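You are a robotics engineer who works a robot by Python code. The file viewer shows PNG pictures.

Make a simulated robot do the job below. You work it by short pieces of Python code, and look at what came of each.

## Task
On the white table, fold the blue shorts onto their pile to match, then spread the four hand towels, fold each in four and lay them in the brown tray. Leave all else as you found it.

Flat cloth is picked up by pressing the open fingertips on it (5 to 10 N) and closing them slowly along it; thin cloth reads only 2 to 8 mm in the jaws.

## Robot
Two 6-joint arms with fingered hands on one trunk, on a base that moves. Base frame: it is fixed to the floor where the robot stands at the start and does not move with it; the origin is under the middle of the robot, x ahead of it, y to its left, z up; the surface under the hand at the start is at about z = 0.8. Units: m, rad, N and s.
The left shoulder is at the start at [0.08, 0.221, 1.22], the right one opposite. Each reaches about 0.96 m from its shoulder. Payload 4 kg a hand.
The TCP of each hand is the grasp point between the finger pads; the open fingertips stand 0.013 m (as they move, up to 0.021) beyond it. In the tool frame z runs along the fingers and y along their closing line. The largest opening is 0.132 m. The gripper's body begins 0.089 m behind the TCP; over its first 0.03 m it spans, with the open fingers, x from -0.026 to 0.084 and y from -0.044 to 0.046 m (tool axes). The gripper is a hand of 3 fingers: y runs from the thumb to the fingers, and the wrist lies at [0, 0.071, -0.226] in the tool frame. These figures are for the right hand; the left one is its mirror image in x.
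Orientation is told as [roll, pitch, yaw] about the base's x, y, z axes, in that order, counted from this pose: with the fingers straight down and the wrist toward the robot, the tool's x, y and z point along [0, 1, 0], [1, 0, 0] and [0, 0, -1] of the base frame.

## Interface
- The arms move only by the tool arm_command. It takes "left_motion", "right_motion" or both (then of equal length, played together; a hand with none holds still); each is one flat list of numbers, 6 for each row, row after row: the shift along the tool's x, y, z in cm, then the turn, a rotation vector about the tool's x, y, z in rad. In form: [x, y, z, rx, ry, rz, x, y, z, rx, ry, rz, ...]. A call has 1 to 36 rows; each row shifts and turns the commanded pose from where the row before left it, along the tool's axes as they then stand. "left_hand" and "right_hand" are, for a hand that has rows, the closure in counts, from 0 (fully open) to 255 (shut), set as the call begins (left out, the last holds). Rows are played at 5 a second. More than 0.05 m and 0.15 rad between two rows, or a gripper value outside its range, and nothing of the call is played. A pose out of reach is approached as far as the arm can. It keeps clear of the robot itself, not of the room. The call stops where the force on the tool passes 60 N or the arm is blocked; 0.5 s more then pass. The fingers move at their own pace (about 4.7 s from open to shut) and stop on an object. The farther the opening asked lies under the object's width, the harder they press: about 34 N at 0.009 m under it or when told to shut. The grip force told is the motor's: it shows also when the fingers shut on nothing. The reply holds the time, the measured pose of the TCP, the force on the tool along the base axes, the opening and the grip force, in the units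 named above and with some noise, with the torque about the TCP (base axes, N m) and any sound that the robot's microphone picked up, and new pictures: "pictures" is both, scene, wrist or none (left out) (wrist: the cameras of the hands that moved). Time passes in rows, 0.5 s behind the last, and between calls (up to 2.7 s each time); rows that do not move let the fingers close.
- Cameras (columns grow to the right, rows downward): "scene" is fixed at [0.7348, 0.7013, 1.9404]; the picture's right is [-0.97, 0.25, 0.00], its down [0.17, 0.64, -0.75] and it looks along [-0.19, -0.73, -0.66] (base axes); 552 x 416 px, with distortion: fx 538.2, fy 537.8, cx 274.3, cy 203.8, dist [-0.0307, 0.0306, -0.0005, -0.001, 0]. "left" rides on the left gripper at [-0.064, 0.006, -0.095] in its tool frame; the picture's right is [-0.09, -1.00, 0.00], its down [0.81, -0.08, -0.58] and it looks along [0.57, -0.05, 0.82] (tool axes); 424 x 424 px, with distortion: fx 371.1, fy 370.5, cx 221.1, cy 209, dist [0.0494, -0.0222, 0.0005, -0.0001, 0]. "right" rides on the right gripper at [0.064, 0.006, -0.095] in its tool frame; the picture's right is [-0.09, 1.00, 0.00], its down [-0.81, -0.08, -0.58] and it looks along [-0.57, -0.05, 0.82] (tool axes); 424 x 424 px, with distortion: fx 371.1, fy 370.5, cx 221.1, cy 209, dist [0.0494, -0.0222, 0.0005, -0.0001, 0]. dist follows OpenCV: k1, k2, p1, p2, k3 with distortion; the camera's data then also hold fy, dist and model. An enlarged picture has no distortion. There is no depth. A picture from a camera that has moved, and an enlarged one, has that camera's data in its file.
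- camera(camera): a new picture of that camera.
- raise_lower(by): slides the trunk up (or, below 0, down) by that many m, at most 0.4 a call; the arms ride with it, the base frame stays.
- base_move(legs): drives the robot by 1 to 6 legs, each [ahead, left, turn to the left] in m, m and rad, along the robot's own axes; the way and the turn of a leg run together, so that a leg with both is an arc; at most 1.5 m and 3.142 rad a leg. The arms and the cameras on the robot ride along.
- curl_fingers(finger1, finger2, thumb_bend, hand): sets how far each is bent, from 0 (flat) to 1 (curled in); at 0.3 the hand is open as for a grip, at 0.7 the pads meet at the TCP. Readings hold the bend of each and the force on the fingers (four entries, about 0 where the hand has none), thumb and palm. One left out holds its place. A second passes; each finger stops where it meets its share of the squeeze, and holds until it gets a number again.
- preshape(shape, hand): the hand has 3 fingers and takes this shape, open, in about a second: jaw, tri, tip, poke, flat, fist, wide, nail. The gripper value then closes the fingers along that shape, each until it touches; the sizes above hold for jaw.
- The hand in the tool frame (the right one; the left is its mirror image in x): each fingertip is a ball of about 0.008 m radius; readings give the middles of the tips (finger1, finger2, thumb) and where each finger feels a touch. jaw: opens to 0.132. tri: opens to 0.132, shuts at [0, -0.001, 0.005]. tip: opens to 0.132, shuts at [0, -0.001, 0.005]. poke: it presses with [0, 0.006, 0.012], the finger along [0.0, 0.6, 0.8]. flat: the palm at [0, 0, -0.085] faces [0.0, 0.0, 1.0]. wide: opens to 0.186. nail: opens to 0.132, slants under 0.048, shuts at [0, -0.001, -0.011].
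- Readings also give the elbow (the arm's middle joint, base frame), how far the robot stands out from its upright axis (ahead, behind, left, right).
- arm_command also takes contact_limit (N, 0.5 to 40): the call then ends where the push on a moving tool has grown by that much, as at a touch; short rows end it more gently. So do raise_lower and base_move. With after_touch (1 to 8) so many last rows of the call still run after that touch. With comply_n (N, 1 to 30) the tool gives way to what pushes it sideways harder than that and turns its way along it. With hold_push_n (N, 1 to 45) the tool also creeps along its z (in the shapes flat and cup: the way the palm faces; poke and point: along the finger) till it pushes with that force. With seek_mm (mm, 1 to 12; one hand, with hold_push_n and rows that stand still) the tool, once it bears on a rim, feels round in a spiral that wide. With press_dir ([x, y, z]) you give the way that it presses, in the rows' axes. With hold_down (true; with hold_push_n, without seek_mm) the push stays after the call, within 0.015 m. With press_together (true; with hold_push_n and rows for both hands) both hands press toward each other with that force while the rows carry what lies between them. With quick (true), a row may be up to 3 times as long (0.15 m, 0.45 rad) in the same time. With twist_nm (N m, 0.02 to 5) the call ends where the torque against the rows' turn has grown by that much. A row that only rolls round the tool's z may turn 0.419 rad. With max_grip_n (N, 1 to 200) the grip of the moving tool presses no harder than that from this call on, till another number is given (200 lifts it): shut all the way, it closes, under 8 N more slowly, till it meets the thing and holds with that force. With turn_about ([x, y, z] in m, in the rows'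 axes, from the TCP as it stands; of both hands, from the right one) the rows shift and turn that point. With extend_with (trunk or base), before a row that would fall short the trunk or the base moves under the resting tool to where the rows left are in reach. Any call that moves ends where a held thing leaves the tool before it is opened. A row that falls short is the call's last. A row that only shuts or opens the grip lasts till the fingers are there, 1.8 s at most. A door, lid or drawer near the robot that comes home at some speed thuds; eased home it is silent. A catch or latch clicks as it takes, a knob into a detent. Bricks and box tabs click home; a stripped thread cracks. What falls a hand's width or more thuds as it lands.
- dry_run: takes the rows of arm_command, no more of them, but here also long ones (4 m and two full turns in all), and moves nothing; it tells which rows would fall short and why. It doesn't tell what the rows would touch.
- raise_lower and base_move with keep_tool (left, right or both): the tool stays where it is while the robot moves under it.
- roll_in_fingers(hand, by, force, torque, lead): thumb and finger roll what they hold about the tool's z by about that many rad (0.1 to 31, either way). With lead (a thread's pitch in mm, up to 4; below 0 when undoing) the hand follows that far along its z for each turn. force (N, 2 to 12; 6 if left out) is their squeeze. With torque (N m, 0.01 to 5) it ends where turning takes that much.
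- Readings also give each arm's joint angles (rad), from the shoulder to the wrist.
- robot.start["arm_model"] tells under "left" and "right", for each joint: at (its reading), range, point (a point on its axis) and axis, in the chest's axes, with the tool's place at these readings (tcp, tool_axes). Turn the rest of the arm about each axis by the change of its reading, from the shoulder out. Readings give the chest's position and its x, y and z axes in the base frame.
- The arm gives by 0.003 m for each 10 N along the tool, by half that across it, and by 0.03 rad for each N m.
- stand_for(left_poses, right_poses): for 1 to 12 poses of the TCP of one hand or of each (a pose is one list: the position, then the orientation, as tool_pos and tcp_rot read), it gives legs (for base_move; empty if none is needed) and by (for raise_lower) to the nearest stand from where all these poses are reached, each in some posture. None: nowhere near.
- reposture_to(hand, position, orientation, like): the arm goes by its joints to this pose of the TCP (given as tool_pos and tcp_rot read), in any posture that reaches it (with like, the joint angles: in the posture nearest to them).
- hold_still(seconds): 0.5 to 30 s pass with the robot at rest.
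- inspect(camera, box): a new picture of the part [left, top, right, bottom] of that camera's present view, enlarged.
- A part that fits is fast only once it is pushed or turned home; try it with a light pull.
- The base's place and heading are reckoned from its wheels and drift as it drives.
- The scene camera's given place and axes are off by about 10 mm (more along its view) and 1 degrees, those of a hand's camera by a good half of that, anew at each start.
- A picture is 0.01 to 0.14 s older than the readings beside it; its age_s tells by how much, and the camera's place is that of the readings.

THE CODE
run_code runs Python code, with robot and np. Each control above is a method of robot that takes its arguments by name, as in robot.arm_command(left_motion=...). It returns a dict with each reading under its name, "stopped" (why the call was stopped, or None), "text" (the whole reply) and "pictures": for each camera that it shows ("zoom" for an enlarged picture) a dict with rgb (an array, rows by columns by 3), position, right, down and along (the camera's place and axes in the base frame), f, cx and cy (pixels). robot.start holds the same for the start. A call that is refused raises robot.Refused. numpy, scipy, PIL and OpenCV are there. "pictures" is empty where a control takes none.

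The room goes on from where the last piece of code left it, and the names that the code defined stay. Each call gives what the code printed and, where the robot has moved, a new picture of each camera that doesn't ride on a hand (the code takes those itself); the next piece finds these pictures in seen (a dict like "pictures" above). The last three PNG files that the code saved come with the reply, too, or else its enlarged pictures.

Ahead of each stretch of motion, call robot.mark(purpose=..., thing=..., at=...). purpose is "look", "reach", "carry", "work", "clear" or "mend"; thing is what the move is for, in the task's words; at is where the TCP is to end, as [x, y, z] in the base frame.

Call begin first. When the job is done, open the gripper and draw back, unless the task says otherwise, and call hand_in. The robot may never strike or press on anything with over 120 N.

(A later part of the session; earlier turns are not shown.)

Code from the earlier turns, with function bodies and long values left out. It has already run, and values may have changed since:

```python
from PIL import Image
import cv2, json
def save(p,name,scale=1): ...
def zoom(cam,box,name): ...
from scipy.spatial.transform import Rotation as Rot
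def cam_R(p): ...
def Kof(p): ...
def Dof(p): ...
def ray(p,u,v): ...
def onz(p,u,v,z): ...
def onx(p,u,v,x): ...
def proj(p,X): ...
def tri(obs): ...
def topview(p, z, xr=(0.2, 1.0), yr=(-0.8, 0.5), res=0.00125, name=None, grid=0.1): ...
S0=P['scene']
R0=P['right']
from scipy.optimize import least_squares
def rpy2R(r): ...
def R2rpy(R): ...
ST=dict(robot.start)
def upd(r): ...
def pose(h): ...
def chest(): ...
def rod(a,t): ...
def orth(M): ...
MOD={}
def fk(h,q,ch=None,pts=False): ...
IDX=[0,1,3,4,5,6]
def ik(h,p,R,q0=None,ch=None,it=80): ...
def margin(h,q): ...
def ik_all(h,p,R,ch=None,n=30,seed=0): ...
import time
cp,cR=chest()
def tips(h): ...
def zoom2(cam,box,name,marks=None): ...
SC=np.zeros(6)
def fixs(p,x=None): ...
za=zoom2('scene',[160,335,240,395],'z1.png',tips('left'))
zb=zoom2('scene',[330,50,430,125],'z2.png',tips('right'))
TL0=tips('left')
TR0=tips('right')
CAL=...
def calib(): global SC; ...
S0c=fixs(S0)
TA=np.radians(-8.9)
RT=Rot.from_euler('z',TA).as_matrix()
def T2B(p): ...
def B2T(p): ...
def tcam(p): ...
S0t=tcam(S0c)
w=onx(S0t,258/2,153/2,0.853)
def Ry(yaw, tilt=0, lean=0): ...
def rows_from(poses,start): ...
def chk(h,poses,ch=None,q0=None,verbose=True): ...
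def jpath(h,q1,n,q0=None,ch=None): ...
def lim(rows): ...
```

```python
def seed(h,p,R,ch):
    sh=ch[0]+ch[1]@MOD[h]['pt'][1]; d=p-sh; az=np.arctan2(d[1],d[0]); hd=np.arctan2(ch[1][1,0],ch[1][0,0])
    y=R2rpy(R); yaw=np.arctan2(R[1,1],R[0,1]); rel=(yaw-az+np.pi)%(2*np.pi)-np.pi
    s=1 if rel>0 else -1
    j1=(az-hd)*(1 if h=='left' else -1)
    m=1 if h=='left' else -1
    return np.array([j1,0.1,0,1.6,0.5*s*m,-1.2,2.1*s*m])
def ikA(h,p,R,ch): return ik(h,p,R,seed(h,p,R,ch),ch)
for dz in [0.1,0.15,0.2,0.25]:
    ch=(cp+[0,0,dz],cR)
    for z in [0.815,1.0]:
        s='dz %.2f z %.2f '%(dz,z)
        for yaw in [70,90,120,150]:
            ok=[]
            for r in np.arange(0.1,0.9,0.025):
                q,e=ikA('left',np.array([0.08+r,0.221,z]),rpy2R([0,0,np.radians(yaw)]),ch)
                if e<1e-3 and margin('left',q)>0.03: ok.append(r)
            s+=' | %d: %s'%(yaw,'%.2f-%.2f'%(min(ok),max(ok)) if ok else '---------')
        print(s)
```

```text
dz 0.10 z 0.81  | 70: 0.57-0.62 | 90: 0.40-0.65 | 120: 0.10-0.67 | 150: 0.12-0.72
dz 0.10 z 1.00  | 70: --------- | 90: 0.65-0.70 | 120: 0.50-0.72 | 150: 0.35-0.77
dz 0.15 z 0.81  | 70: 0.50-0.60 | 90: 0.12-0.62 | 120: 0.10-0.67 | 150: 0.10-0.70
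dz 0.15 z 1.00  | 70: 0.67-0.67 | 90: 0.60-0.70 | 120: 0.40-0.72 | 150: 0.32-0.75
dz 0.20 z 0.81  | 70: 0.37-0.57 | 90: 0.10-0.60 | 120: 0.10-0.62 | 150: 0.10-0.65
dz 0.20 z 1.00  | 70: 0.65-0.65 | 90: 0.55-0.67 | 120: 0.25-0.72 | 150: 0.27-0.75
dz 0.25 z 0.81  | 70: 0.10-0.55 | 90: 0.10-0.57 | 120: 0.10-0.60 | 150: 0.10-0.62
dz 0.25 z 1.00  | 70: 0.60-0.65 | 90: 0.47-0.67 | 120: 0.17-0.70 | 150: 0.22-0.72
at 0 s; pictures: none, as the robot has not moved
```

```python
robot.mark(purpose='reach',thing='blue shorts',at=[0.713,0.059,0.928])
r=upd(robot.raise_lower(by=0.2,keep_tool='left')); print(r['text'])
ch=chest()
QL=ikA('left',T2B([0.50,0.28,1.15]),Ry(110,-35),ch); QR=ikA('right',T2B([0.55,-0.25,1.12]),Ry(-125,25),ch); print(QL,QR)
for h,q in [('left',QL[0]),('right',QR[0])]:
    ps=jpath(h,q,36); print(h,lim(rows_from(ps,pose(h))))
    print(np.array([B2T(p) for p,R in ps[::3]]))
```

```text
time: 3.6
left_tool_pos: [0.7129, 0.0587, 0.9277]
left_tcp_rot: [-0.365, -0.951, 0.19]
left_wrist_force: [0.5, 0.3, 0.0]
left_ft_torque: [-0.04, 0.06, -0.05]
left_grip_width: 0.1319
left_grasp_force: 0.1
left_shape: jaw
left_bend: [0.3, 0.3, 0.3]
left_finger forces: [0.1, 0.0, 0.0, 0.0, 0.1, 0.0]
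left_fingertips: [[-0.0126, 0.0746, 0.0046], [0.0111, 0.0743, 0.0055], [-0.0001, -0.0753, 0.0038]]
left_joint angles: [-0.216, 0.325, 0.0, 1.452, 0.171, -1.466, 0.143]
left_elbow: [0.232, 0.187, 1.076]
right_tool_pos: [0.2306, -0.2514, 1.5519]
right_tcp_rot: [-0.004, 0.009, 0.002]
right_wrist_force: [-0.8, -0.6, -0.6]
right_ft_torque: [0.09, -0.11, -0.02]
right_grip_width: 0.1319
right_grasp_force: 0.0
right_shape: jaw
right_bend: [0.3, 0.3, 0.3]
right_finger forces: [0.1, 0.0, 0.0, 0.0, 0.1, 0.0]
right_fingertips: [[0.0124, 0.0739, 0.0051], [-0.0126, 0.0736, 0.0049], [-0.0001, -0.0751, 0.0042]]
right_joint angles: [0.131, 1.604, 0.0, 2.11, 0.093, 1.868, -0.072]
right_elbow: [0.45, -0.27, 1.47]
trunk travel left (down, up): [-0.673, 0.167]
robot x, y, heading: [-0.0001, 0.0027, -0.001]
stands out: [0.77, 0.29, 0.31, 0.33]
chest position: [0.004, -0.0007, 1.4196]
chest axes: [[1.0, 0.0, -0.0028], [0.0, 1.0, 0.0005], [0.0028, -0.0005, 1.0]]
(array([ 0.073,  0.197,  0.   ,  2.411,  0.655, -1.854,  1.905]), np.float64(6.2188576491940915e-06)) (array([ 0.303,  0.179,  0.   ,  2.39 ,  0.464, -1.846,  2.171]), np.float64(1.4674510326517005e-06))
left (np.float64(1.1618981451949333), np.float64(0.062262534009507986))
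[[0.693 0.172 0.935]
 [0.693 0.185 0.952]
 [0.689 0.201 0.972]
 [0.682 0.219 0.996]
 [0.669 0.237 1.021]
 [0.651 0.253 1.046]
 [0.629 0.266 1.069]
 [0.604 0.275 1.09 ]
 [0.578 0.281 1.109]
 [0.552 0.283 1.124]
 [0.529 0.283 1.136]
 [0.51  0.281 1.146]]
right (np.float64(5.535872014723597), np.float64(0.1930567611538695))
[[ 0.253 -0.218  1.553]
 [ 0.222 -0.238  1.565]
 [ 0.194 -0.262  1.6  ]
 [ 0.192 -0.286  1.66 ]
 [ 0.239 -0.305  1.731]
 [ 0.344 -0.314  1.777]
 [ 0.485 -0.314  1.759]
 [ 0.613 -0.304  1.665]
 [ 0.687 -0.289  1.519]
 [ 0.693 -0.274  1.365]
 [ 0.651 -0.262  1.24 ]
 [ 0.589 -0.253  1.156]]
at 4 s; pictures: scene
```

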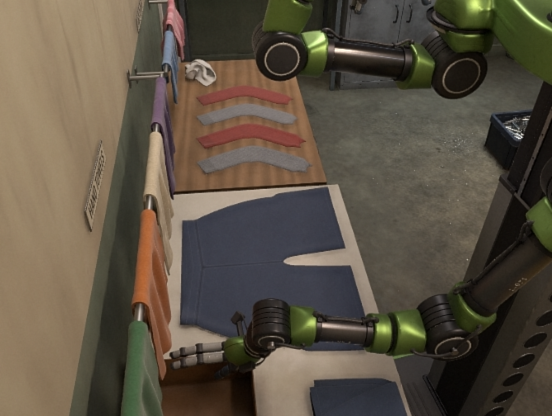

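```python
def flip(q):
    q=q.copy(); q[4]+=-np.pi if q[4]>0 else np.pi; q[5]*=-1; q[6]+=-np.pi if q[6]>0 else np.pi; return q
QRb=ik('right',T2B([0.52,-0.25,1.10]),Ry(-120,25),flip(QR[0]),ch); print(QRb)
pr=jpath('right',QRb[0],30); print(lim(rows_from(pr,pose('right'))))
print(np.array([np.r_[B2T(p),B2T(R[:,2])] for p,R in pr[::3]]))
from scipy.spatial.transform import Slerp
def smooth_path(way,n=None,vmax=0.04,wmax=0.11,ease=0.6,blend=0.04,nmin=3):
    # way: list of (p,R), first = start; rounded corners, eased speed
    P_=np.array([w[0] for w in way]); Rs=Rot.from_matrix([w[1] for w in way])
    d=np.array([max(np.linalg.norm(P_[i+1]-P_[i])/vmax,(Rs[i].inv()*Rs[i+1]).magnitude()/wmax,1e-3) for i in range(len(way)-1)])
    s=np.r_[0,np.cumsum(d)]; L=s[-1]
    if n is None: n=max(nmin,int(np.ceil(L*(1+0.35*ease))))
    u=np.linspace(0,1,n+1)[1:]; u=(1-ease)*u+ease*(0.5-0.5*np.cos(np.pi*u)); t=np.clip(u*L,0,L)
    sl=Slerp(s,Rs); out=[]
    for tt in t:
        w=min(blend/vmax,tt,L-tt); ts=np.clip(tt+np.linspace(-w,w,9),0,L)
        p=np.array([np.interp(ts,s,P_[:,k]).mean() for k in range(3)])
        out.append((p,sl(ts).mean().as_matrix()))
    return out
pl0,Rl0=pose('left')
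midq=jpath('left',QL[0],30)
way=[(pl0,Rl0),(pl0+T2B([-0.06,0.01,0.02]),midq[4][1]),(T2B([0.57,0.24,1.05]),midq[15][1]),(T2B([0.50,0.28,1.15]),Ry(110,-35))]
pl=smooth_path(way,n=30); chk('left',pl); print(lim(rows_from(pl,pose('left'))))
r=robot.dry_run(left_motion=rows_from(pl,pose('left')),right_motion=rows_from(pr,pose('right'))); print(r['text'])
```

```text
(array([ 0.353,  0.071,  0.   ,  2.449, -2.59 ,  1.84 , -1.065]), np.float64(1.66647915688128e-05))
(np.float64(3.19868619079814), np.float64(0.11438172393926763))
[[ 0.265 -0.203  1.547 -0.029  0.033 -0.999]
 [ 0.278 -0.165  1.528 -0.099  0.179 -0.979]
 [ 0.305 -0.118  1.506 -0.132  0.362 -0.923]
 [ 0.351 -0.073  1.478 -0.084  0.537 -0.839]
 [ 0.416 -0.045  1.439  0.057  0.644 -0.763]
 [ 0.485 -0.045  1.383  0.247  0.632 -0.735]
 [ 0.538 -0.076  1.311  0.409  0.498 -0.765]
 [ 0.562 -0.126  1.235  0.485  0.288 -0.825]
 [ 0.558 -0.18   1.169  0.474  0.066 -0.878]
 [ 0.536 -0.227  1.121  0.413 -0.12  -0.903]]
left rows 30 err 0.0002 margin 0.15 maxdq 0.08 elbowz 1.05 q [ 0.073  0.197  2.411  0.655 -1.854  1.905]
(np.float64(1.3465455901610872), np.float64(0.07625815327854898))
every row is in reach
left fingertips at the last pose, as now bent (base frame): [[0.534, 0.276, 1.153], [0.515, 0.272, 1.14], [0.552, 0.127, 1.148]]
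right fingertips at the last pose, as now bent (base frame): [[0.439, -0.393, 1.102], [0.422, -0.379, 1.091], [0.524, -0.27, 1.098]]
at 4 s; pictures: scene
```

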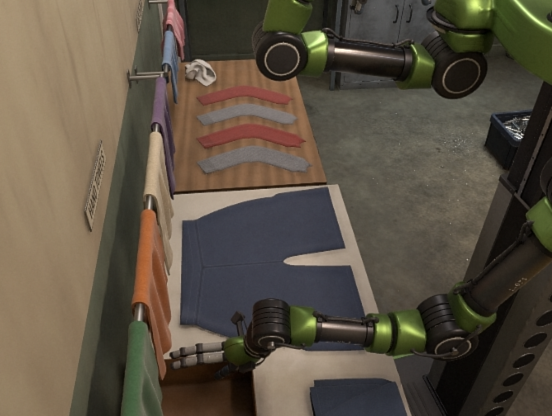

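```python
robot.mark(purpose='look',thing='pile of folded shorts',at=list(T2B([0.50,0.28,1.15])))
r=upd(robot.arm_command(left_motion=rows_from(pl,pose('left')),right_motion=rows_from(pr,pose('right')),pictures='wrist')); print(r['text'])
L1=r['pictures']['left']; R1=r['pictures']['right']
save(L1,'left.png',2); save(R1,'right.png',2)
topview(tcam(L1),0.83,xr=(0.15,0.9),yr=(-0.1,0.7),res=0.001,name='top.png')
```

```text
time: 10.9
left_tool_pos: [0.5362, 0.2002, 1.1503]
left_tcp_rot: [-0.611, 0.003, 1.761]
left_wrist_force: [1.4, 4.0, 1.0]
left_ft_torque: [-0.53, 0.3, -0.45]
left_grip_width: 0.1319
left_grasp_force: 0.1
left_shape: jaw
left_bend: [0.3, 0.3, 0.23]
left_finger forces: [0.0, 0.0, 0.0, 0.1, 0.1, 0.0]
left_fingertips: [[-0.0126, 0.0746, 0.0046], [0.0111, 0.0743, 0.0055], [-0.0001, -0.0753, 0.0038]]
left_joint angles: [0.08, 0.194, 0.0, 2.423, 0.667, -1.859, 1.904]
left_elbow: [0.189, 0.23, 1.059]
right_tool_pos: [0.4753, -0.3267, 1.1014]
right_tcp_rot: [0.436, 0.004, -2.246]
right_wrist_force: [0.6, -1.0, 0.1]
right_ft_torque: [0.15, 0.09, 0.04]
right_grip_width: 0.1319
right_grasp_force: 0.0
right_shape: jaw
right_bend: [0.3, 0.3, 0.3]
right_finger forces: [0.1, 0.0, 0.0, 0.0, 0.1, 0.1]
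right_fingertips: [[0.0124, 0.0739, 0.0051], [-0.0126, 0.0736, 0.0049], [-0.0001, -0.0751, 0.0042]]
right_joint angles: [0.356, 0.072, 0.0, 2.459, -2.581, 1.847, -1.063]
right_elbow: [0.14, -0.243, 1.048]
left joints allow a turn about the tool's z of: [0.175, -1.222]
right joints allow a turn about the tool's z of: [0.524, -0.175]
trunk travel left (down, up): [-0.673, 0.167]
robot x, y, heading: [-0.0001, 0.0027, -0.001]
stands out: [0.57, 0.29, 0.3, 0.41]
chest position: [0.0027, -0.0003, 1.4196]
chest axes: [[1.0, 0.0, -0.0019], [0.0, 1.0, 0.0002], [0.0019, -0.0002, 1.0]]
at 11 s; pictures: scene, left.png, right.png, top.png
```

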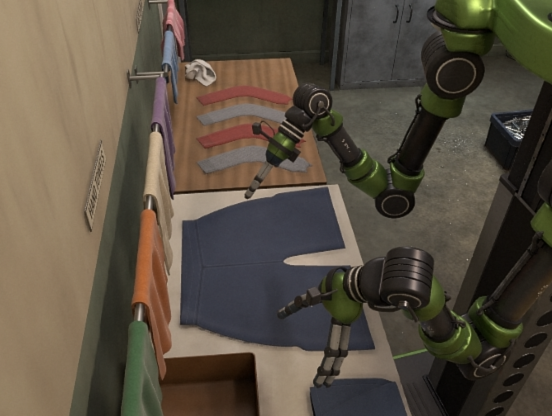

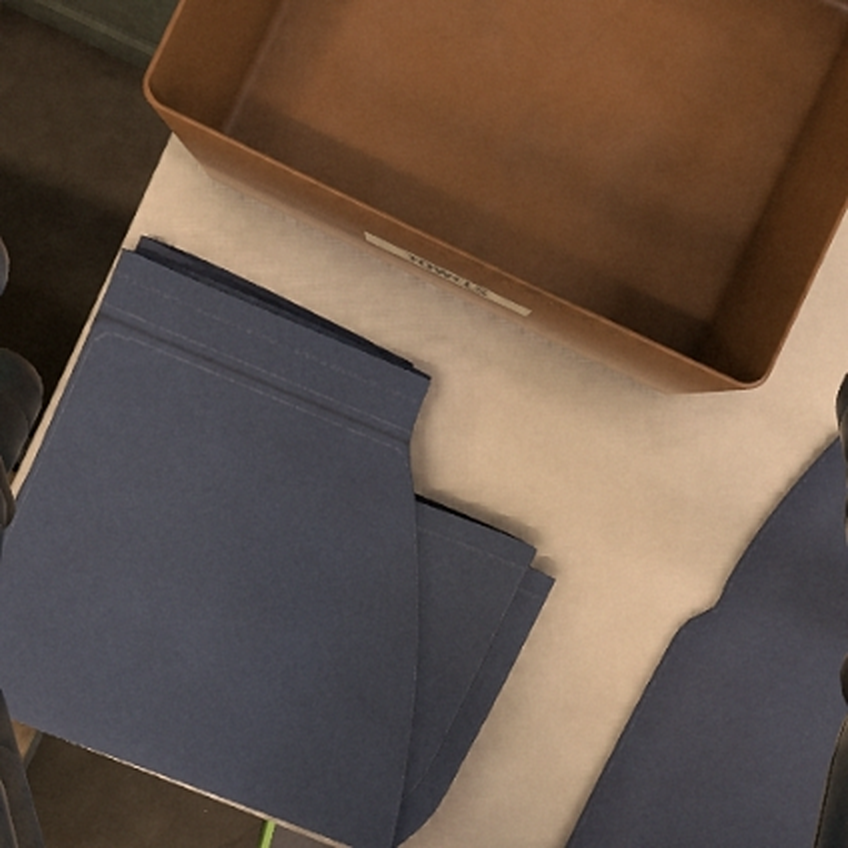

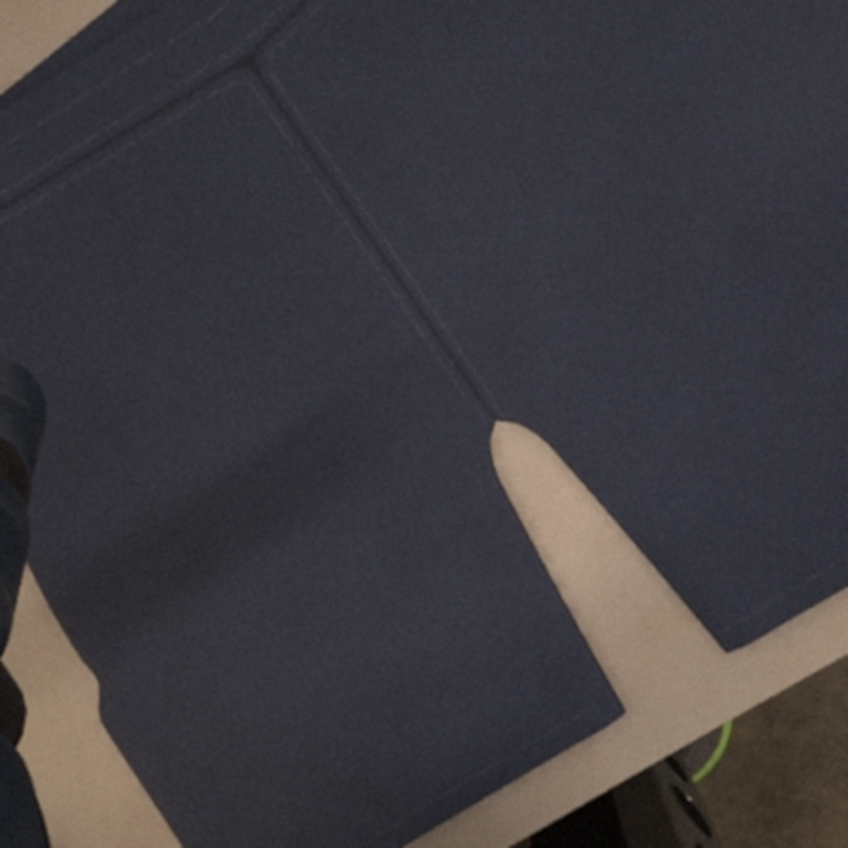

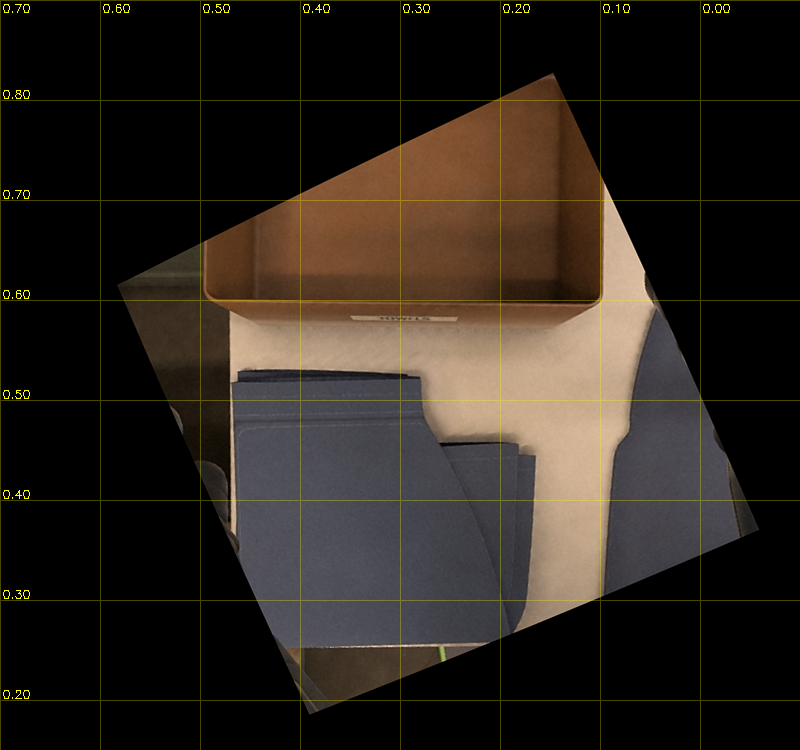

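```python
def zoom3(cam,box,name,g=0.6,s=2):
    r=robot.inspect(camera=cam,box=box); p=r['pictures']['zoom']
    im=np.ascontiguousarray(np.asarray(p['rgb']).astype(np.uint8))
    im=cv2.resize(im,None,fx=s,fy=s,interpolation=cv2.INTER_CUBIC)
    im=(255*(im/255.)**g).astype(np.uint8)
    Image.fromarray(im).save(name); return fixs(p) if cam=='scene' else p
z1=zoom3('left',[170,160,300,310],'z1.png')
z2=zoom3('scene',[295,355,415,416],'z2.png')
z3=zoom3('scene',[165,175,385,365],'z3.png')
```

```text
at 11 s; pictures: z1.png, z2.png, z3.png
```

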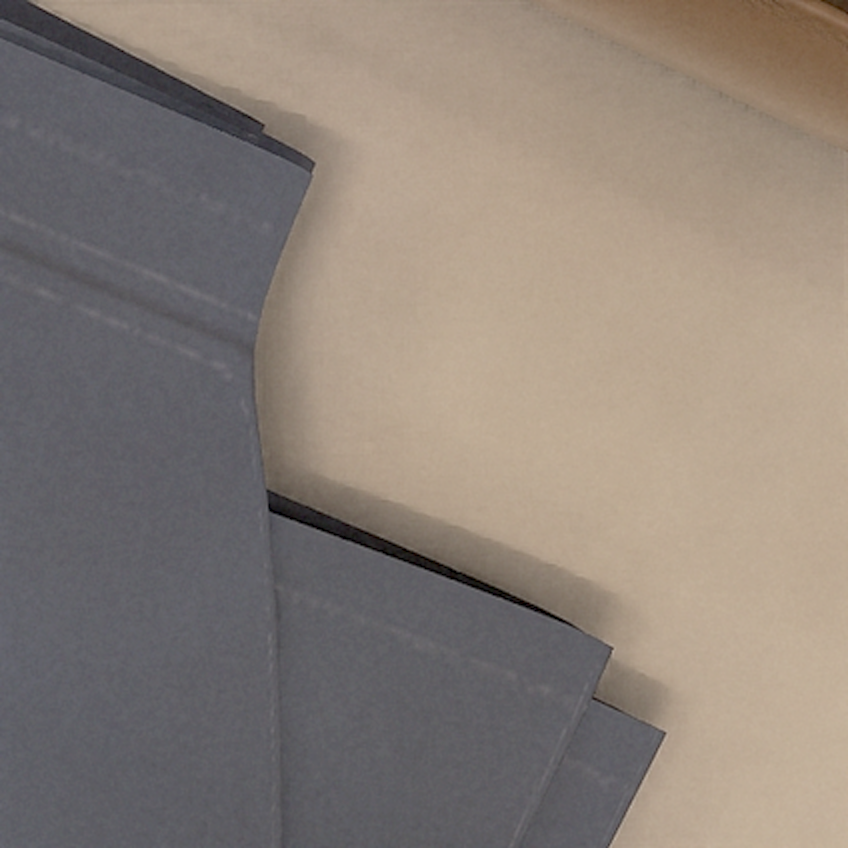

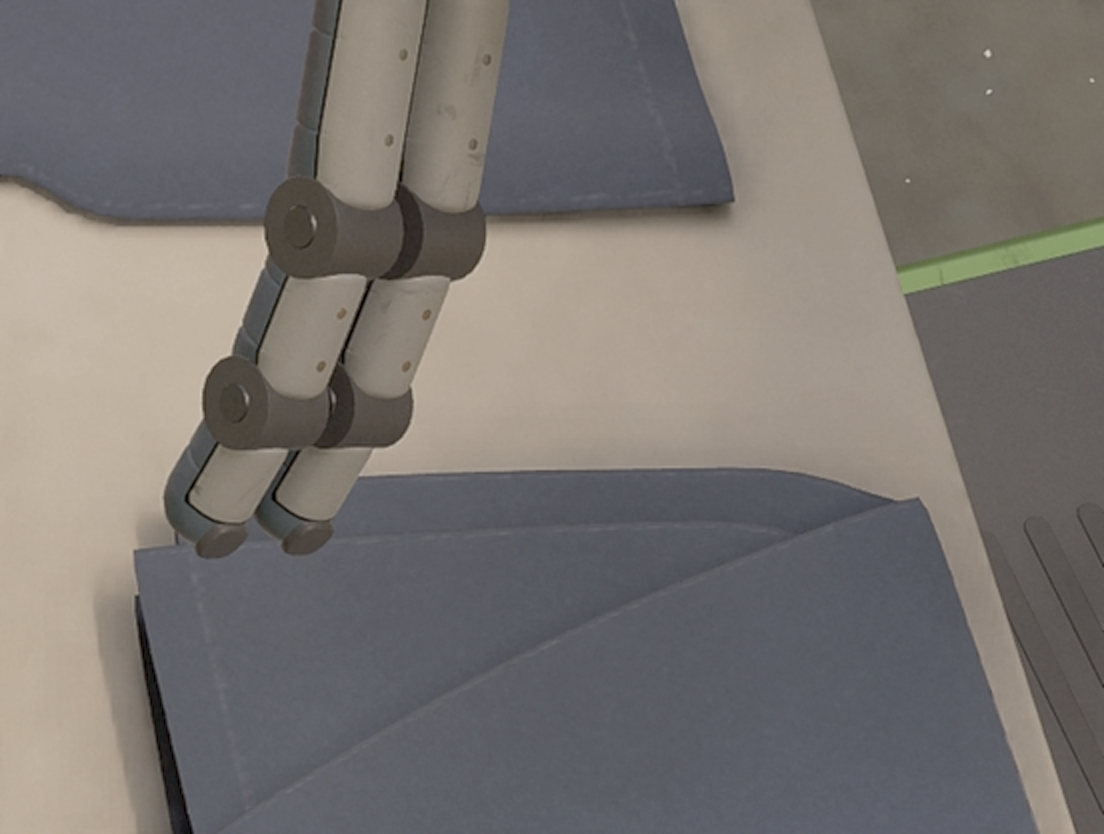

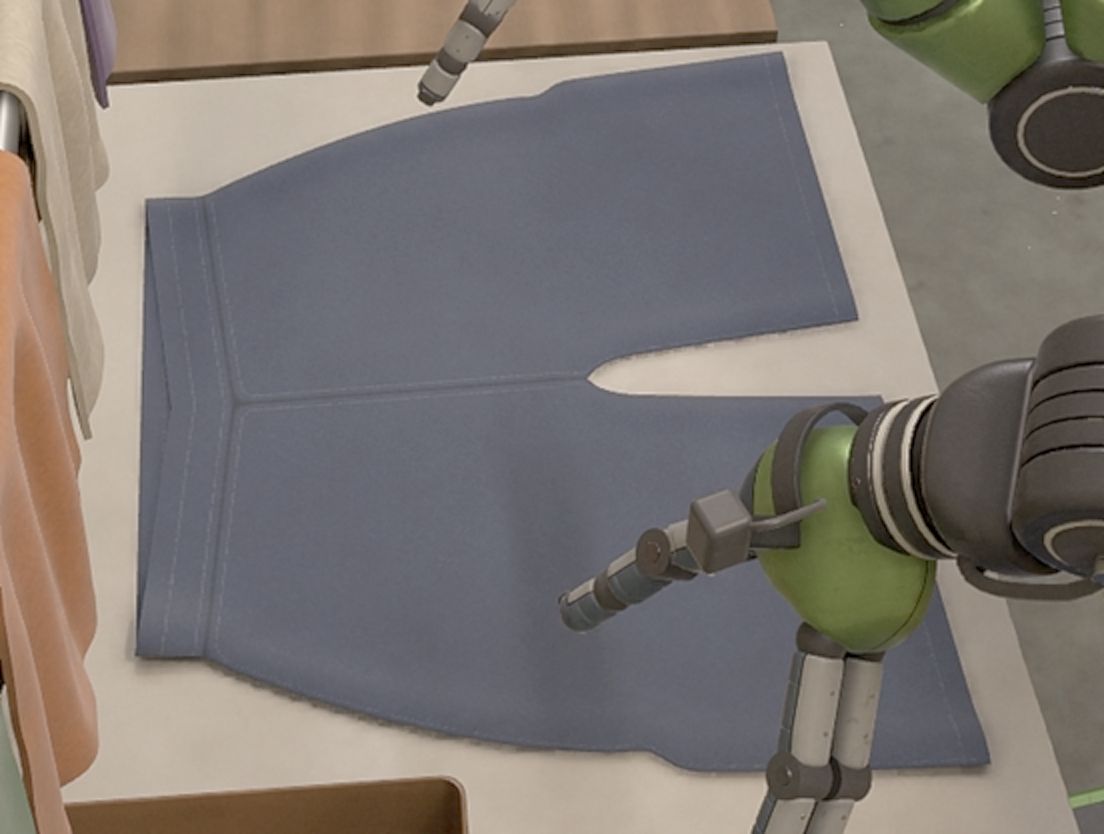

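```python
zs=z3; zp=z2; zl=z1
print(proj(zs,tips('left'))*2,proj(zp,tips('left'))*2,proj(zs,tips('right'))*2)
L1t=tcam(L1);R1t=tcam(R1);zst=tcam(zs);zpt=tcam(zp)
h2=lambda u,v:(u/2-0.25,v/2-0.25)
for nm,obs in [('crotch',[(zst,*h2(587,379)),(R1t,*h2(497,420))]),
  ('hem R inner',[(zst,*h2(858,320)),(R1t,*h2(625,712))]),
  ('hem L inner',[(zst,*h2(882,397)),(R1t,*h2(728,652))]),
  ('waist seam',[(zst,*h2(237,405)),(R1t,*h2(255,58))]),
  ('pile top hem',[(zpt,*h2(135,551)),(L1t,*h2(535,548))]),
  ('notch L',[(zst,*h2(645,752)),(L1t,*h2(716,605))]),
  ('tray corner',[(zst,*h2(459,781)),(L1t,*h2(762,384))]),
  ]: print(nm,tri(obs))
for z in [0.1,0.15,0.2,0.25,0.3]:
    print(z,onz(fixs(S0),393,357,z),onz(fixs(S0),425,351,z),onz(L1,268/2,835/2,z),onz(R1,729/2,725/2,z),onz(R1,697/2,778/2,z))
z1=zoom3('left',[0,330,150,424],'z1.png',0.45)
z2=zoom3('left',[0,0,130,180],'z2.png',0.45)
z3=zoom3('right',[250,300,424,424],'z3.png',0.45)
```

```text
[[739.867 908.909]
 [780.53  908.732]
 [583.045 611.54 ]] [[ 210.465  504.376]
 [ 295.383  504.007]
 [-117.032 -116.63 ]] [[526.202 -62.888]
 [560.591 -39.215]
 [436.652  94.161]]
crotch (array([ 0.463, -0.231,  0.807]), [array([-0.3, -0. ]), array([0.2, 0.2])])
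hem R inner (array([ 0.301, -0.206,  0.864]), [array([-6.1,  4.2]), array([7.1, 7.4])])
hem L inner (array([ 0.245, -0.262,  0.74 ]), [array([ 5.1, -4.2]), array([-5.8, -5. ])])
waist seam (array([ 0.691, -0.233,  0.804]), [array([-0.2, -0.2]), array([0.1, 0.2])])
pile top hem (array([0.456, 0.186, 0.841]), [array([-3.5, -0.3]), array([-0.8,  1.3])])
notch L (array([0.47 , 0.075, 0.838]), [array([-0.5, -0.3]), array([-0.4,  0.3])])
tray corner (array([0.576, 0.143, 0.93 ]), [array([-0.4, -0.6]), array([-0.8,  0.2])])
0.1 [-0.054 -0.322  0.1  ] [-0.19  -0.314  0.1  ] [-0.14   0.232  0.1  ] [-0.304 -0.159  0.1  ] [-0.342 -0.061  0.1  ]
0.15 [-0.033 -0.294  0.15 ] [-0.165 -0.286  0.15 ] [-0.111  0.231  0.15 ] [-0.269 -0.168  0.15 ] [-0.305 -0.074  0.15 ]
0.2 [-0.011 -0.266  0.2  ] [-0.14  -0.259  0.2  ] [-0.082  0.23   0.2  ] [-0.233 -0.176  0.2  ] [-0.268 -0.086  0.2  ]
0.25 [ 0.01  -0.238  0.25 ] [-0.115 -0.231  0.25 ] [-0.053  0.229  0.25 ] [-0.198 -0.184  0.25 ] [-0.231 -0.099  0.25 ]
0.3 [ 0.031 -0.21   0.3  ] [-0.09  -0.203  0.3  ] [-0.024  0.227  0.3  ] [-0.163 -0.192  0.3  ] [-0.194 -0.112  0.3  ]
at 11 s; pictures: z1.png, z2.png, z3.png
```

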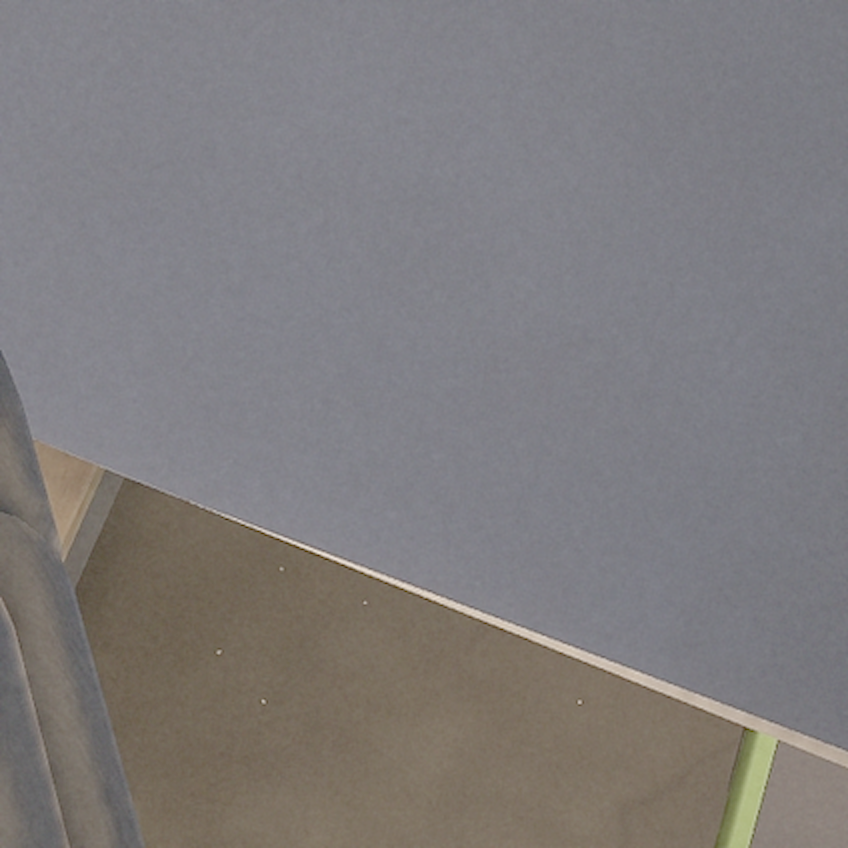

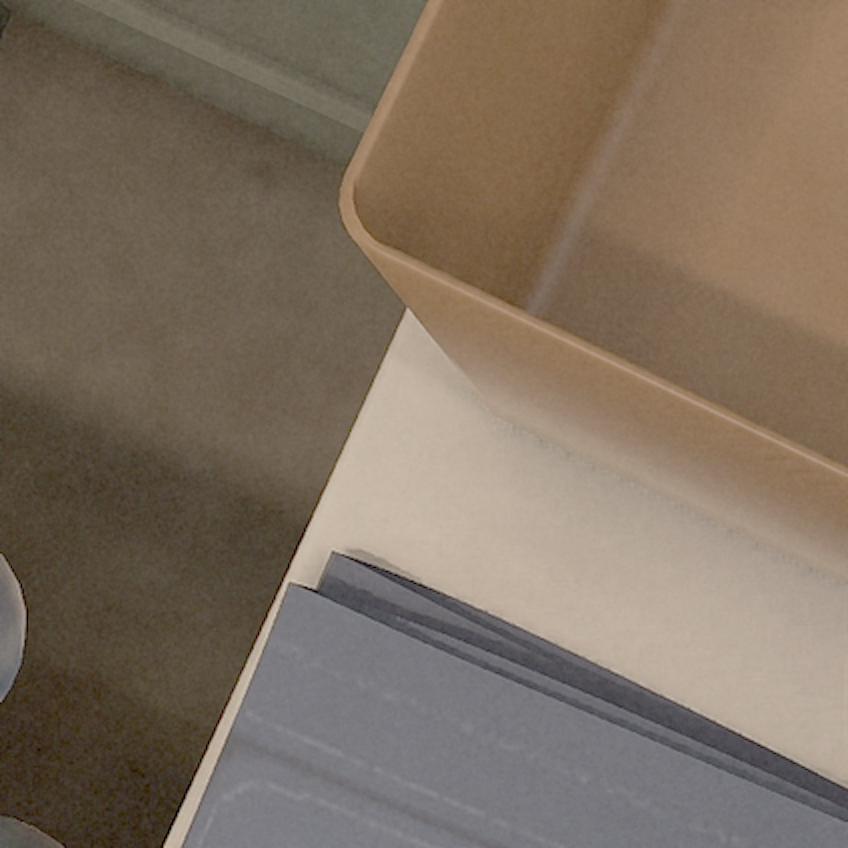

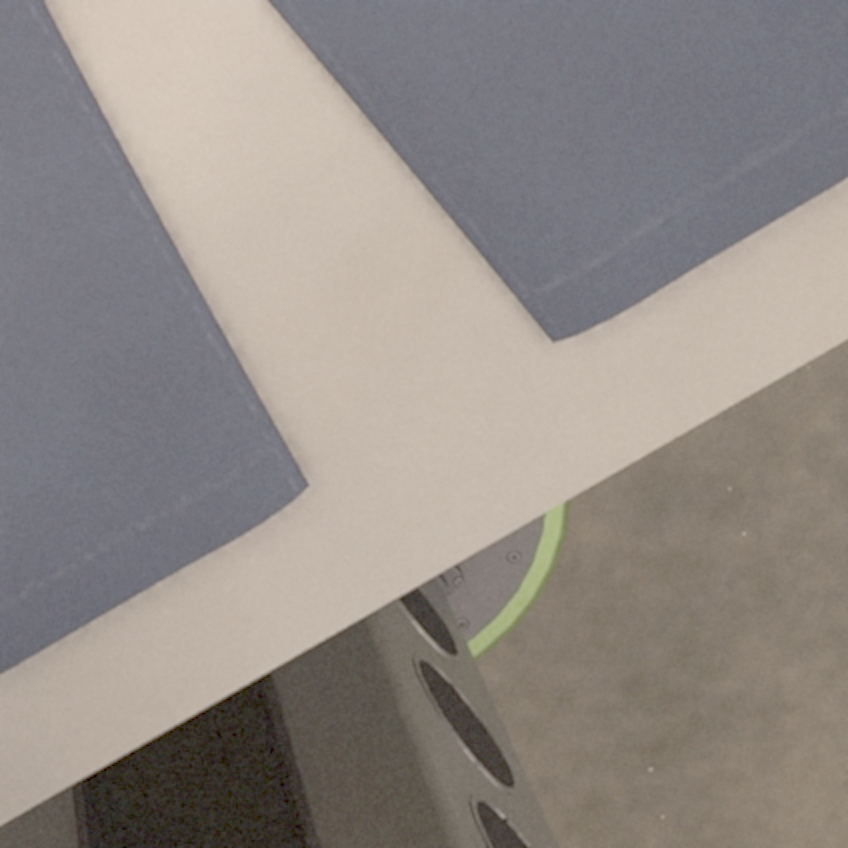

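```python
ZT=0.803
SH={nm:onz(zst,*h2(*uv),0.807) for nm,uv in dict(wL=(136,656),wR=(146,199),bandL=(208,657),bandR=(205,196),hemL=(989,763),hemR=(781,52),inR=(858,320),inL=(882,397),crotch=(587,379),seam=(237,405),notchL=(680,768),notchR=(560,84),tabcorner=(828,42),tabfront=(1068,800)).items()}
for k,v in SH.items(): print(k,v)
def chest_at(U,V,hd,zc):
    Rz=Rot.from_euler('z',np.radians(hd)+TA).as_matrix(); return (T2B([U,V,zc]),Rz)
def caps(h,q,ch):
    p,R,J,A=fk(h,q,ch,True); m=1 if h=='right' else -1
    T=lambda v:p+R@np.array(v)
    return [(J[1],J[3],0.055),(J[3]-A[3]*0.02,J[3]+A[3]*0.02,0.06),(J[3],J[4],0.05),(J[4],J[5],0.045),(J[5]-A[5]*0.03,J[5]+A[5]*0.03,0.05),(J[5],T([0,0,-0.12]),0.045),(T([0,0,-0.1]),T([0,0,-0.02]),0.04),(T([0.03*m,0,-0.12]),T([0.068*m,0,-0.1]),0.02)]
def segd(a,b,c,d):
    t=np.linspace(0,1,8)[:,None]; X=a+(b-a)*t; e=d-c; s=np.clip((X-c)@e/(e@e+1e-12),0,1)
    return np.linalg.norm(X-(c+s[:,None]*e),axis=1).min()
def clear(ql,qr,ch):
    A=caps('left',ql,ch);B=caps('right',qr,ch)
    return min(segd(a[0],a[1],b[0],b[1])-a[2]-b[2] for a in A for b in B)
def maxU(h,q,ch,zmin=0.95):
    return max([B2T(e)[0]+c[2] for c in caps(h,q,ch) for e in c[:2] if e[2]+c[2]>zmin]+[0])
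def best_pair(pL,pR,ch,yl,yr):
    SL=[(y,)+ikA('left',T2B(pL),Ry(y),ch) for y in yl]; SL=[s for s in SL if s[2]<1e-3 and margin('left',s[1])>0.04]
    SR=[(y,)+ikA('right',T2B(pR),Ry(y),ch) for y in yr]; SR=[s for s in SR if s[2]<1e-3 and margin('right',s[1])>0.04 and abs(s[1][4])>0.32]
    o=[(round(clear(a[1],b[1],ch),3),a[0],b[0]) for a in SL for b in SR]
    return (max(o) if o else None),[s[0] for s in SL],[s[0] for s in SR]
t=time.time()
YL=range(45,181,15); YR=range(-165,-29,15)
for b in [(0,0,8.9,1.42),(0,0,-25,1.42),(0,0.05,-25,1.38),(0.05,0.05,-15,1.40)]:
    print('Y start',b,best_pair([0.70,-0.05,0.815],[0.32,0.06,0.815],chest_at(*b),YL,YR))
for b in [(0,-0.22,-25,1.42),(0.05,-0.22,-15,1.40)]:
    print('Y end',b,best_pair([0.70,-0.41,0.825],[0.32,-0.52,0.825],chest_at(*b),YL,YR))
for b in [(0,-0.22,15,1.42),(0.05,-0.22,25,1.42),(0.1,-0.22,20,1.5)]:
    print('X start',b,best_pair([0.32,0.06,0.815],[0.70,-0.05,0.815],chest_at(*b),YL,YR))
    print('X end',b,best_pair([0.32,-0.52,0.825],[0.70,-0.41,0.825],chest_at(*b),YL,YR))
print(time.time()-t)
```

```text
wL [ 0.751 -0.04   0.807]
wR [ 0.752 -0.433  0.807]
bandL [ 0.709 -0.035  0.807]
bandR [ 0.711 -0.432  0.807]
hemL [0.273 0.081 0.807]
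hemR [ 0.274 -0.552  0.807]
inR [ 0.275 -0.266  0.807]
inL [ 0.274 -0.196  0.807]
crotch [ 0.463 -0.231  0.807]
seam [ 0.69  -0.231  0.807]
notchL [0.447 0.067 0.807]
notchR [ 0.446 -0.53   0.807]
tabcorner [ 0.236 -0.56   0.807]
tabfront [0.236 0.109 0.807]
Y start (0, 0, 8.9, 1.42) (None, [], [-165, -150, -105, -90, -75, -60, -45, -30])
Y start (0, 0, -25, 1.42) ((np.float64(0.127), 45, -165), [45, 60, 75, 90, 105, 120, 135, 150, 165, 180], [-165, -105, -90, -75, -60, -45, -30])
Y start (0, 0.05, -25, 1.38) ((np.float64(0.102), 45, -120), [45, 60, 75, 90, 105, 120, 135, 165, 180], [-120, -105, -90, -75, -60, -45])
Y start (0.05, 0.05, -15, 1.4) ((np.float64(0.122), 45, -165), [45, 60, 75, 90, 105, 120, 135, 165, 180], [-165, -105, -90, -75, -60, -45])
Y end (0, -0.22, -25, 1.42) ((np.float64(0.278), 90, -120), [90, 105, 120, 135, 165, 180], [-165, -150, -135, -120, -105, -90])
Y end (0.05, -0.22, -15, 1.4) ((np.float64(0.288), 75, -135), [75, 90, 105, 120, 135, 165, 180], [-165, -150, -135, -120, -105])
X start (0, -0.22, 15, 1.42) ((np.float64(0.276), 120, -120), [90, 105, 120, 135, 150, 165, 180], [-165, -120])
X end (0, -0.22, 15, 1.42) ((np.float64(0.076), 180, -60), [45, 60, 75, 90, 105, 135, 150, 165, 180], [-150, -135, -120, -105, -90, -75, -60])
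X start (0.05, -0.22, 25, 1.42) ((np.float64(0.286), 120, -45), [90, 105, 120, 135, 150, 165, 180], [-120, -105, -90, -75, -60, -45])
X end (0.05, -0.22, 25, 1.42) ((np.float64(0.022), 180, -75), [45, 60, 75, 90, 105, 135, 150, 165, 180], [-150, -135, -120, -105, -90, -75])
X start (0.1, -0.22, 20, 1.5) ((np.float64(0.303), 150, -75), [75, 90, 105, 120, 135, 150, 165, 180], [-165, -120, -105, -90, -75])
X end (0.1, -0.22, 20, 1.5) ((np.float64(0.093), 180, -45), [45, 60, 75, 90, 105, 120, 135, 150, 165, 180], [-150, -135, -120, -105, -90, -75, -60, -45])
3.256559133529663
at 11 s; pictures: none, as the robot has not moved
```

```python
def sol(h,p,R,ch):
    q,e=ikA(h,T2B(p),R,ch)
    m=margin(h,q)
    if h=='right': m=min(m,abs(q[4])-0.28)
    m=min(m,(q[3]-0.3)*0.5)
    return q,(m if e<1e-3 else -1)
res=[]
t=time.time()
for U in [0.0,0.05]:
 for V in [-0.08,-0.14,-0.2]:
  for hd in [-10,-20,-30]:
   for zc in [1.38,1.42]:
    c=chest_at(U,V,hd,zc); ms=[];cl=[]
    for pL,RL,pR,RR in [([0.70,-0.075,0.82],Ry(90),[0.33,0.04,0.82],Ry(-90)),([0.70,-0.2,0.95],Ry(100,-10),[0.33,-0.18,1.0],Ry(-100,25)),([0.70,-0.41,0.84],Ry(100,-15),[0.33,-0.52,0.84],Ry(-100,0))]:
        a,ma=sol('left',pL,RL,c); b,mb=sol('right',pR,RR,c); ms+=[ma,mb]; cl.append(clear(a,b,c))
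    res.append((min(ms),min(cl),U,V,hd,zc,np.round(ms,2),np.round(cl,2)))
res.sort(key=lambda r:-min(r[0],r[1]*3))
for r_ in res[:10]: print(r_)
print(time.time()-t)
```

```text
(np.float64(-0.006496061648966822), np.float64(-0.035687624912917465), 0.0, -0.14, -20, 1.42, array([ 0.34,  0.24,  0.57, -0.01,  0.01,  0.04]), array([-0.04,  0.03,  0.23]))
(np.float64(-0.1268560890698651), np.float64(-0.03844480941112727), 0.0, -0.2, -20, 1.42, array([ 0.34,  0.22,  0.53, -0.13,  0.26,  0.12]), array([-0.04, -0.  ,  0.23]))
(np.float64(0.033611605935222943), np.float64(-0.04336174285109219), 0.0, -0.08, -30, 1.42, array([0.41, 0.3 , 0.61, 0.18, 0.04, 0.03]), array([-0.04,  0.06,  0.23]))
(np.float64(-0.062402571942735574), np.float64(-0.05640145865532027), 0.0, -0.2, -30, 1.42, array([ 0.4 ,  0.26,  0.47, -0.06,  0.39,  0.16]), array([-0.06, -0.02,  0.23]))
(np.float64(0.049906863188576234), np.float64(-0.0573421831453592), 0.0, -0.14, -30, 1.42, array([0.42, 0.28, 0.54, 0.05, 0.27, 0.08]), array([-0.06,  0.02,  0.23]))
(np.float64(-0.010308254865522504), np.float64(-0.07201666184934735), 0.05, -0.14, -30, 1.42, array([ 0.42,  0.23,  0.51, -0.01,  0.39,  0.03]), array([-0.07,  0.03,  0.23]))
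(np.float64(-0.21714244889938206), np.float64(-0.06697737995030761), 0.05, -0.2, -20, 1.42, array([ 0.41,  0.17,  0.49, -0.22,  0.39,  0.08]), array([-0.07,  0.01,  0.23]))
(np.float64(-0.13474917260698285), np.float64(-0.07648002048425782), 0.05, -0.2, -30, 1.42, array([ 0.34,  0.21,  0.44, -0.13,  0.49,  0.11]), array([-0.08, -0.01,  0.23]))
(np.float64(-0.1292064559992259), np.float64(-0.07749068614597941), 0.0, -0.2, -20, 1.38, array([ 0.38,  0.19,  0.44, -0.13,  0.34,  0.04]), array([-0.08, -0.  ,  0.23]))
(np.float64(-0.25517683851201234), np.float64(-0.04824704950155208), 0.05, -0.2, -10, 1.42, array([ 0.39,  0.12,  0.54, -0.26,  0.25,  0.04]), array([-0.05,  0.01,  0.23]))
1.7120938301086426
at 11 s; pictures: none, as the robot has not moved
```

```python
for U,V,hd in [(0,0,-25),(0,0.03,-20),(0,0.03,-25),(0.03,0.03,-15),(0.03,0.05,-20),(0.03,0.0,-20)]:
   for zc in [1.42]:
    ms=[];cl=[];mu=[]
    for dv,pL,RL,pR,RR in [(0,[0.70,-0.07,0.82],Ry(90),[0.33,0.05,0.82],Ry(-90)),(0,[0.69,-0.13,0.93],Ry(90,-10),[0.33,-0.10,1.0],Ry(-90,20)),(-0.2,[0.70,-0.41,0.84],Ry(95,-10),[0.33,-0.52,0.84],Ry(-95,0,0))]:
        c=chest_at(U,V+dv,hd,zc)
        a,ma=sol('left',pL,RL,c); b,mb=sol('right',pR,RR,c); ms+=[ma,mb]; cl.append(clear(a,b,c)); mu.append(maxU('left',a,c))
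    print(U,V,hd,zc,np.round(ms,2),np.round(cl,2),np.round(mu,2))
r=robot.hold_still(seconds=0.5) if False else None
```

```text
0 0 -25 1.42 [0.31 0.33 0.54 0.23 0.28 0.09] [0.   0.07 0.24] [0.76 0.76 0.77]
0 0.03 -20 1.42 [0.2  0.34 0.46 0.17 0.08 0.03] [0.04 0.09 0.24] [0.75 0.76 0.77]
0 0.03 -25 1.42 [0.28 0.35 0.51 0.22 0.21 0.05] [0.02 0.08 0.24] [0.76 0.76 0.77]
0.03 0.03 -15 1.42 [ 0.23  0.32  0.48  0.05  0.12 -1.  ] [0.04 0.1  0.24] [0.76 0.76 0.77]
0.03 0.05 -20 1.42 [ 0.28  0.34  0.5   0.09  0.17 -1.  ] [0.04 0.11 0.24] [0.76 0.76 0.77]
0.03 0.0 -20 1.42 [0.34 0.3  0.56 0.11 0.3  0.05] [0.01 0.08 0.24] [0.76 0.76 0.77]
at 11 s; pictures: none, as the robot has not moved
```

```python
def base_T():
    x,y,h=ST['robot x, y, heading']; p=B2T([x,y,0]); return np.array([p[0],p[1],np.degrees(h-TA)])
def leg_to(U,V,hd):
    x,y,h=ST['robot x, y, heading']; d=T2B([U,V,0])[:2]-[x,y]; th=np.radians(hd)+TA-h
    d=np.array([[np.cos(h),np.sin(h)],[-np.sin(h),np.cos(h)]])@d
    M=np.eye(2) if abs(th)<1e-4 else np.array([[np.sin(th)/th,-(1-np.cos(th))/th],[(1-np.cos(th))/th,np.sin(th)/th]])
    a=np.linalg.solve(M,d); return [float(a[0]),float(a[1]),float(th)]
def tp(h): return B2T(pose(h)[0])
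def yawT(h):
    R=RT.T@pose(h)[1]; return np.degrees(np.arctan2(R[1,1],R[0,1]))
def brief(r=None):
    if r is not None and r.get('stopped'): print('STOPPED:',r['stopped'])
    if r is not None:
        for ln in r['text'].split('\n'):
            k=ln.split(':')[0]
            if not(k.startswith('left_') or k.startswith('right_') or k in('time','trunk travel left (down, up)','robot x, y, heading','stands out','chest position','chest axes') or 'joints allow' in k): print('  >',ln)
    print('t %.1f base'%ST['time'],base_T(),'chest z %.3f'%ST['chest position'][2])
    for h in('left','right'):
        print(' ',h,tp(h),'yaw %.0f'%yawT(h),'z',B2T(pose(h)[1][:,2]),'F',B2T(ST[h+'_wrist_force']).round(1),'w %.4f g %.1f'%(ST[h+'_grip_width'],ST[h+'_grasp_force']),'ff',ST[h+'_finger forces'],'q',np.round(np.array(ST[h+'_joint angles'])[IDX],2))
robot.mark(purpose='reach',thing='blue shorts',at=list(T2B([0.57,0.05,1.15])))
r=upd(robot.base_move(legs=[leg_to(0.0,0.035,-20)],keep_tool='right')); brief(r)
```

```text
t 15.5 base [  0.      0.035 -19.691] chest z 1.420
  left [0.572 0.042 1.151] yaw 81 z [ 0.567 -0.09  -0.819] F [2.7 3.  1. ] w 0.1319 g 0.0 ff [0.1, 0.0, 0.0, 0.0, 0.0, 0.0] q [ 0.08  0.19  2.42  0.67 -1.86  1.91]
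  right [ 0.521 -0.247  1.101] yaw -120 z [ 0.364 -0.214 -0.906] F [ 0.1 -1.1 -0.1] w 0.1319 g 0.0 ff [0.0, 0.0, 0.0, 0.0, 0.1, 0.0] q [-0.2   0.31  2.12 -2.64  1.74 -1.09]
at 16 s; pictures: scene
```

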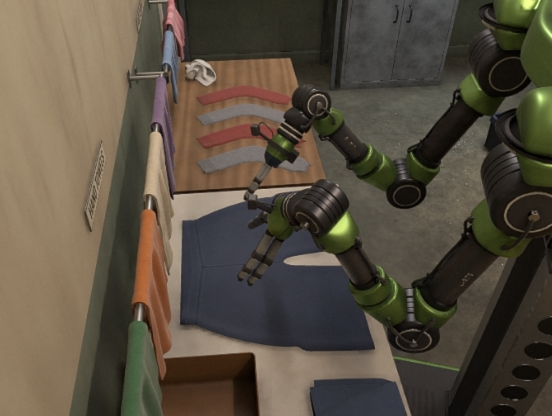

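```python
print(ST['left_bend'],ST['left_fingertips'])
za=zoom2('scene',[220,170,310,295],'z1.png',np.r_[tips('left'),tips('right')])
def both_paths(wl,wr,**kw):
    # wl, wr: waypoint lists (table pos, R) without the start
    W={}
    for h,w in(('left',wl),('right',wr)):
        if w is not None: W[h]=[pose(h)]+[(T2B(p),R) for p,R in w]
    n=kw.pop('n',None) or max(len(smooth_path(w,**kw)) for w in W.values())
    return {h:smooth_path(w,n=n,**kw) for h,w in W.items()}
def check(PS,ch=None,q0=None,quiet=False):
    ch=ch or chest(); q={h:np.array(ST[h+'_joint angles'] if q0 is None else q0[h],float) for h in('left','right')}
    n=len(next(iter(PS.values()))); cl=[];info={h:[0,9,0,0,9] for h in PS}
    for i in range(n):
        for h in PS:
            q2,e=ik(h,*PS[h][i],q[h],ch); I=info[h]
            I[0]=max(I[0],e); I[1]=min(I[1],margin(h,q2)); I[2]=max(I[2],np.abs(q2-q[h]).max()); I[3]=max(I[3],maxU(h,q2,ch,0.98)); I[4]=min(I[4],fk(h,q2,ch,True)[2][3][2]); q[h]=q2
        cl.append(clear(q['left'],q['right'],ch))
    if not quiet:
        for h in PS: print(h,'n',n,'err %.4f margin %.2f dq %.2f maxU %.3f elbow %.2f'%tuple(info[h]),q[h][IDX])
        print('clearance min %.3f at %d, end %.3f'%(min(cl),np.argmin(cl),cl[-1]))
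    return q
def motion(PS): return {h+'_motion':rows_from(PS[h],pose(h)) for h in PS}
def dry(PS):
    r=robot.dry_run(**motion(PS)); print('dry:',[l for l in r['text'].split('\n') if 'fingertips at' not in l])
PS=both_paths([([0.68,-0.05,0.96],Ry(102,-22)),([0.703,-0.072,0.85],Ry(108,-3))],[([0.40,-0.10,0.92],Ry(-100,5)),([0.335,0.045,0.85],Ry(-90))],vmax=0.035)
check(PS); dry(PS)
```

```text
[0.3, 0.3, 0.23] [[-0.0126, 0.0746, 0.0046], [0.0111, 0.0743, 0.0055], [-0.0001, -0.0753, 0.0038]]
left n 16 err 0.0000 margin 0.18 dq 0.12 maxU 0.777 elbow 1.06 [-0.063  0.536  1.023  0.541 -1.091  2.132]
right n 16 err 0.0002 margin 0.23 dq 0.07 maxU 0.554 elbow 1.04 [-0.828 -0.009  1.781 -2.529  1.429 -1.066]
clearance min 0.009 at 15, end 0.009
dry: ['every row is in reach']
at 16 s; pictures: scene, z1.png
```

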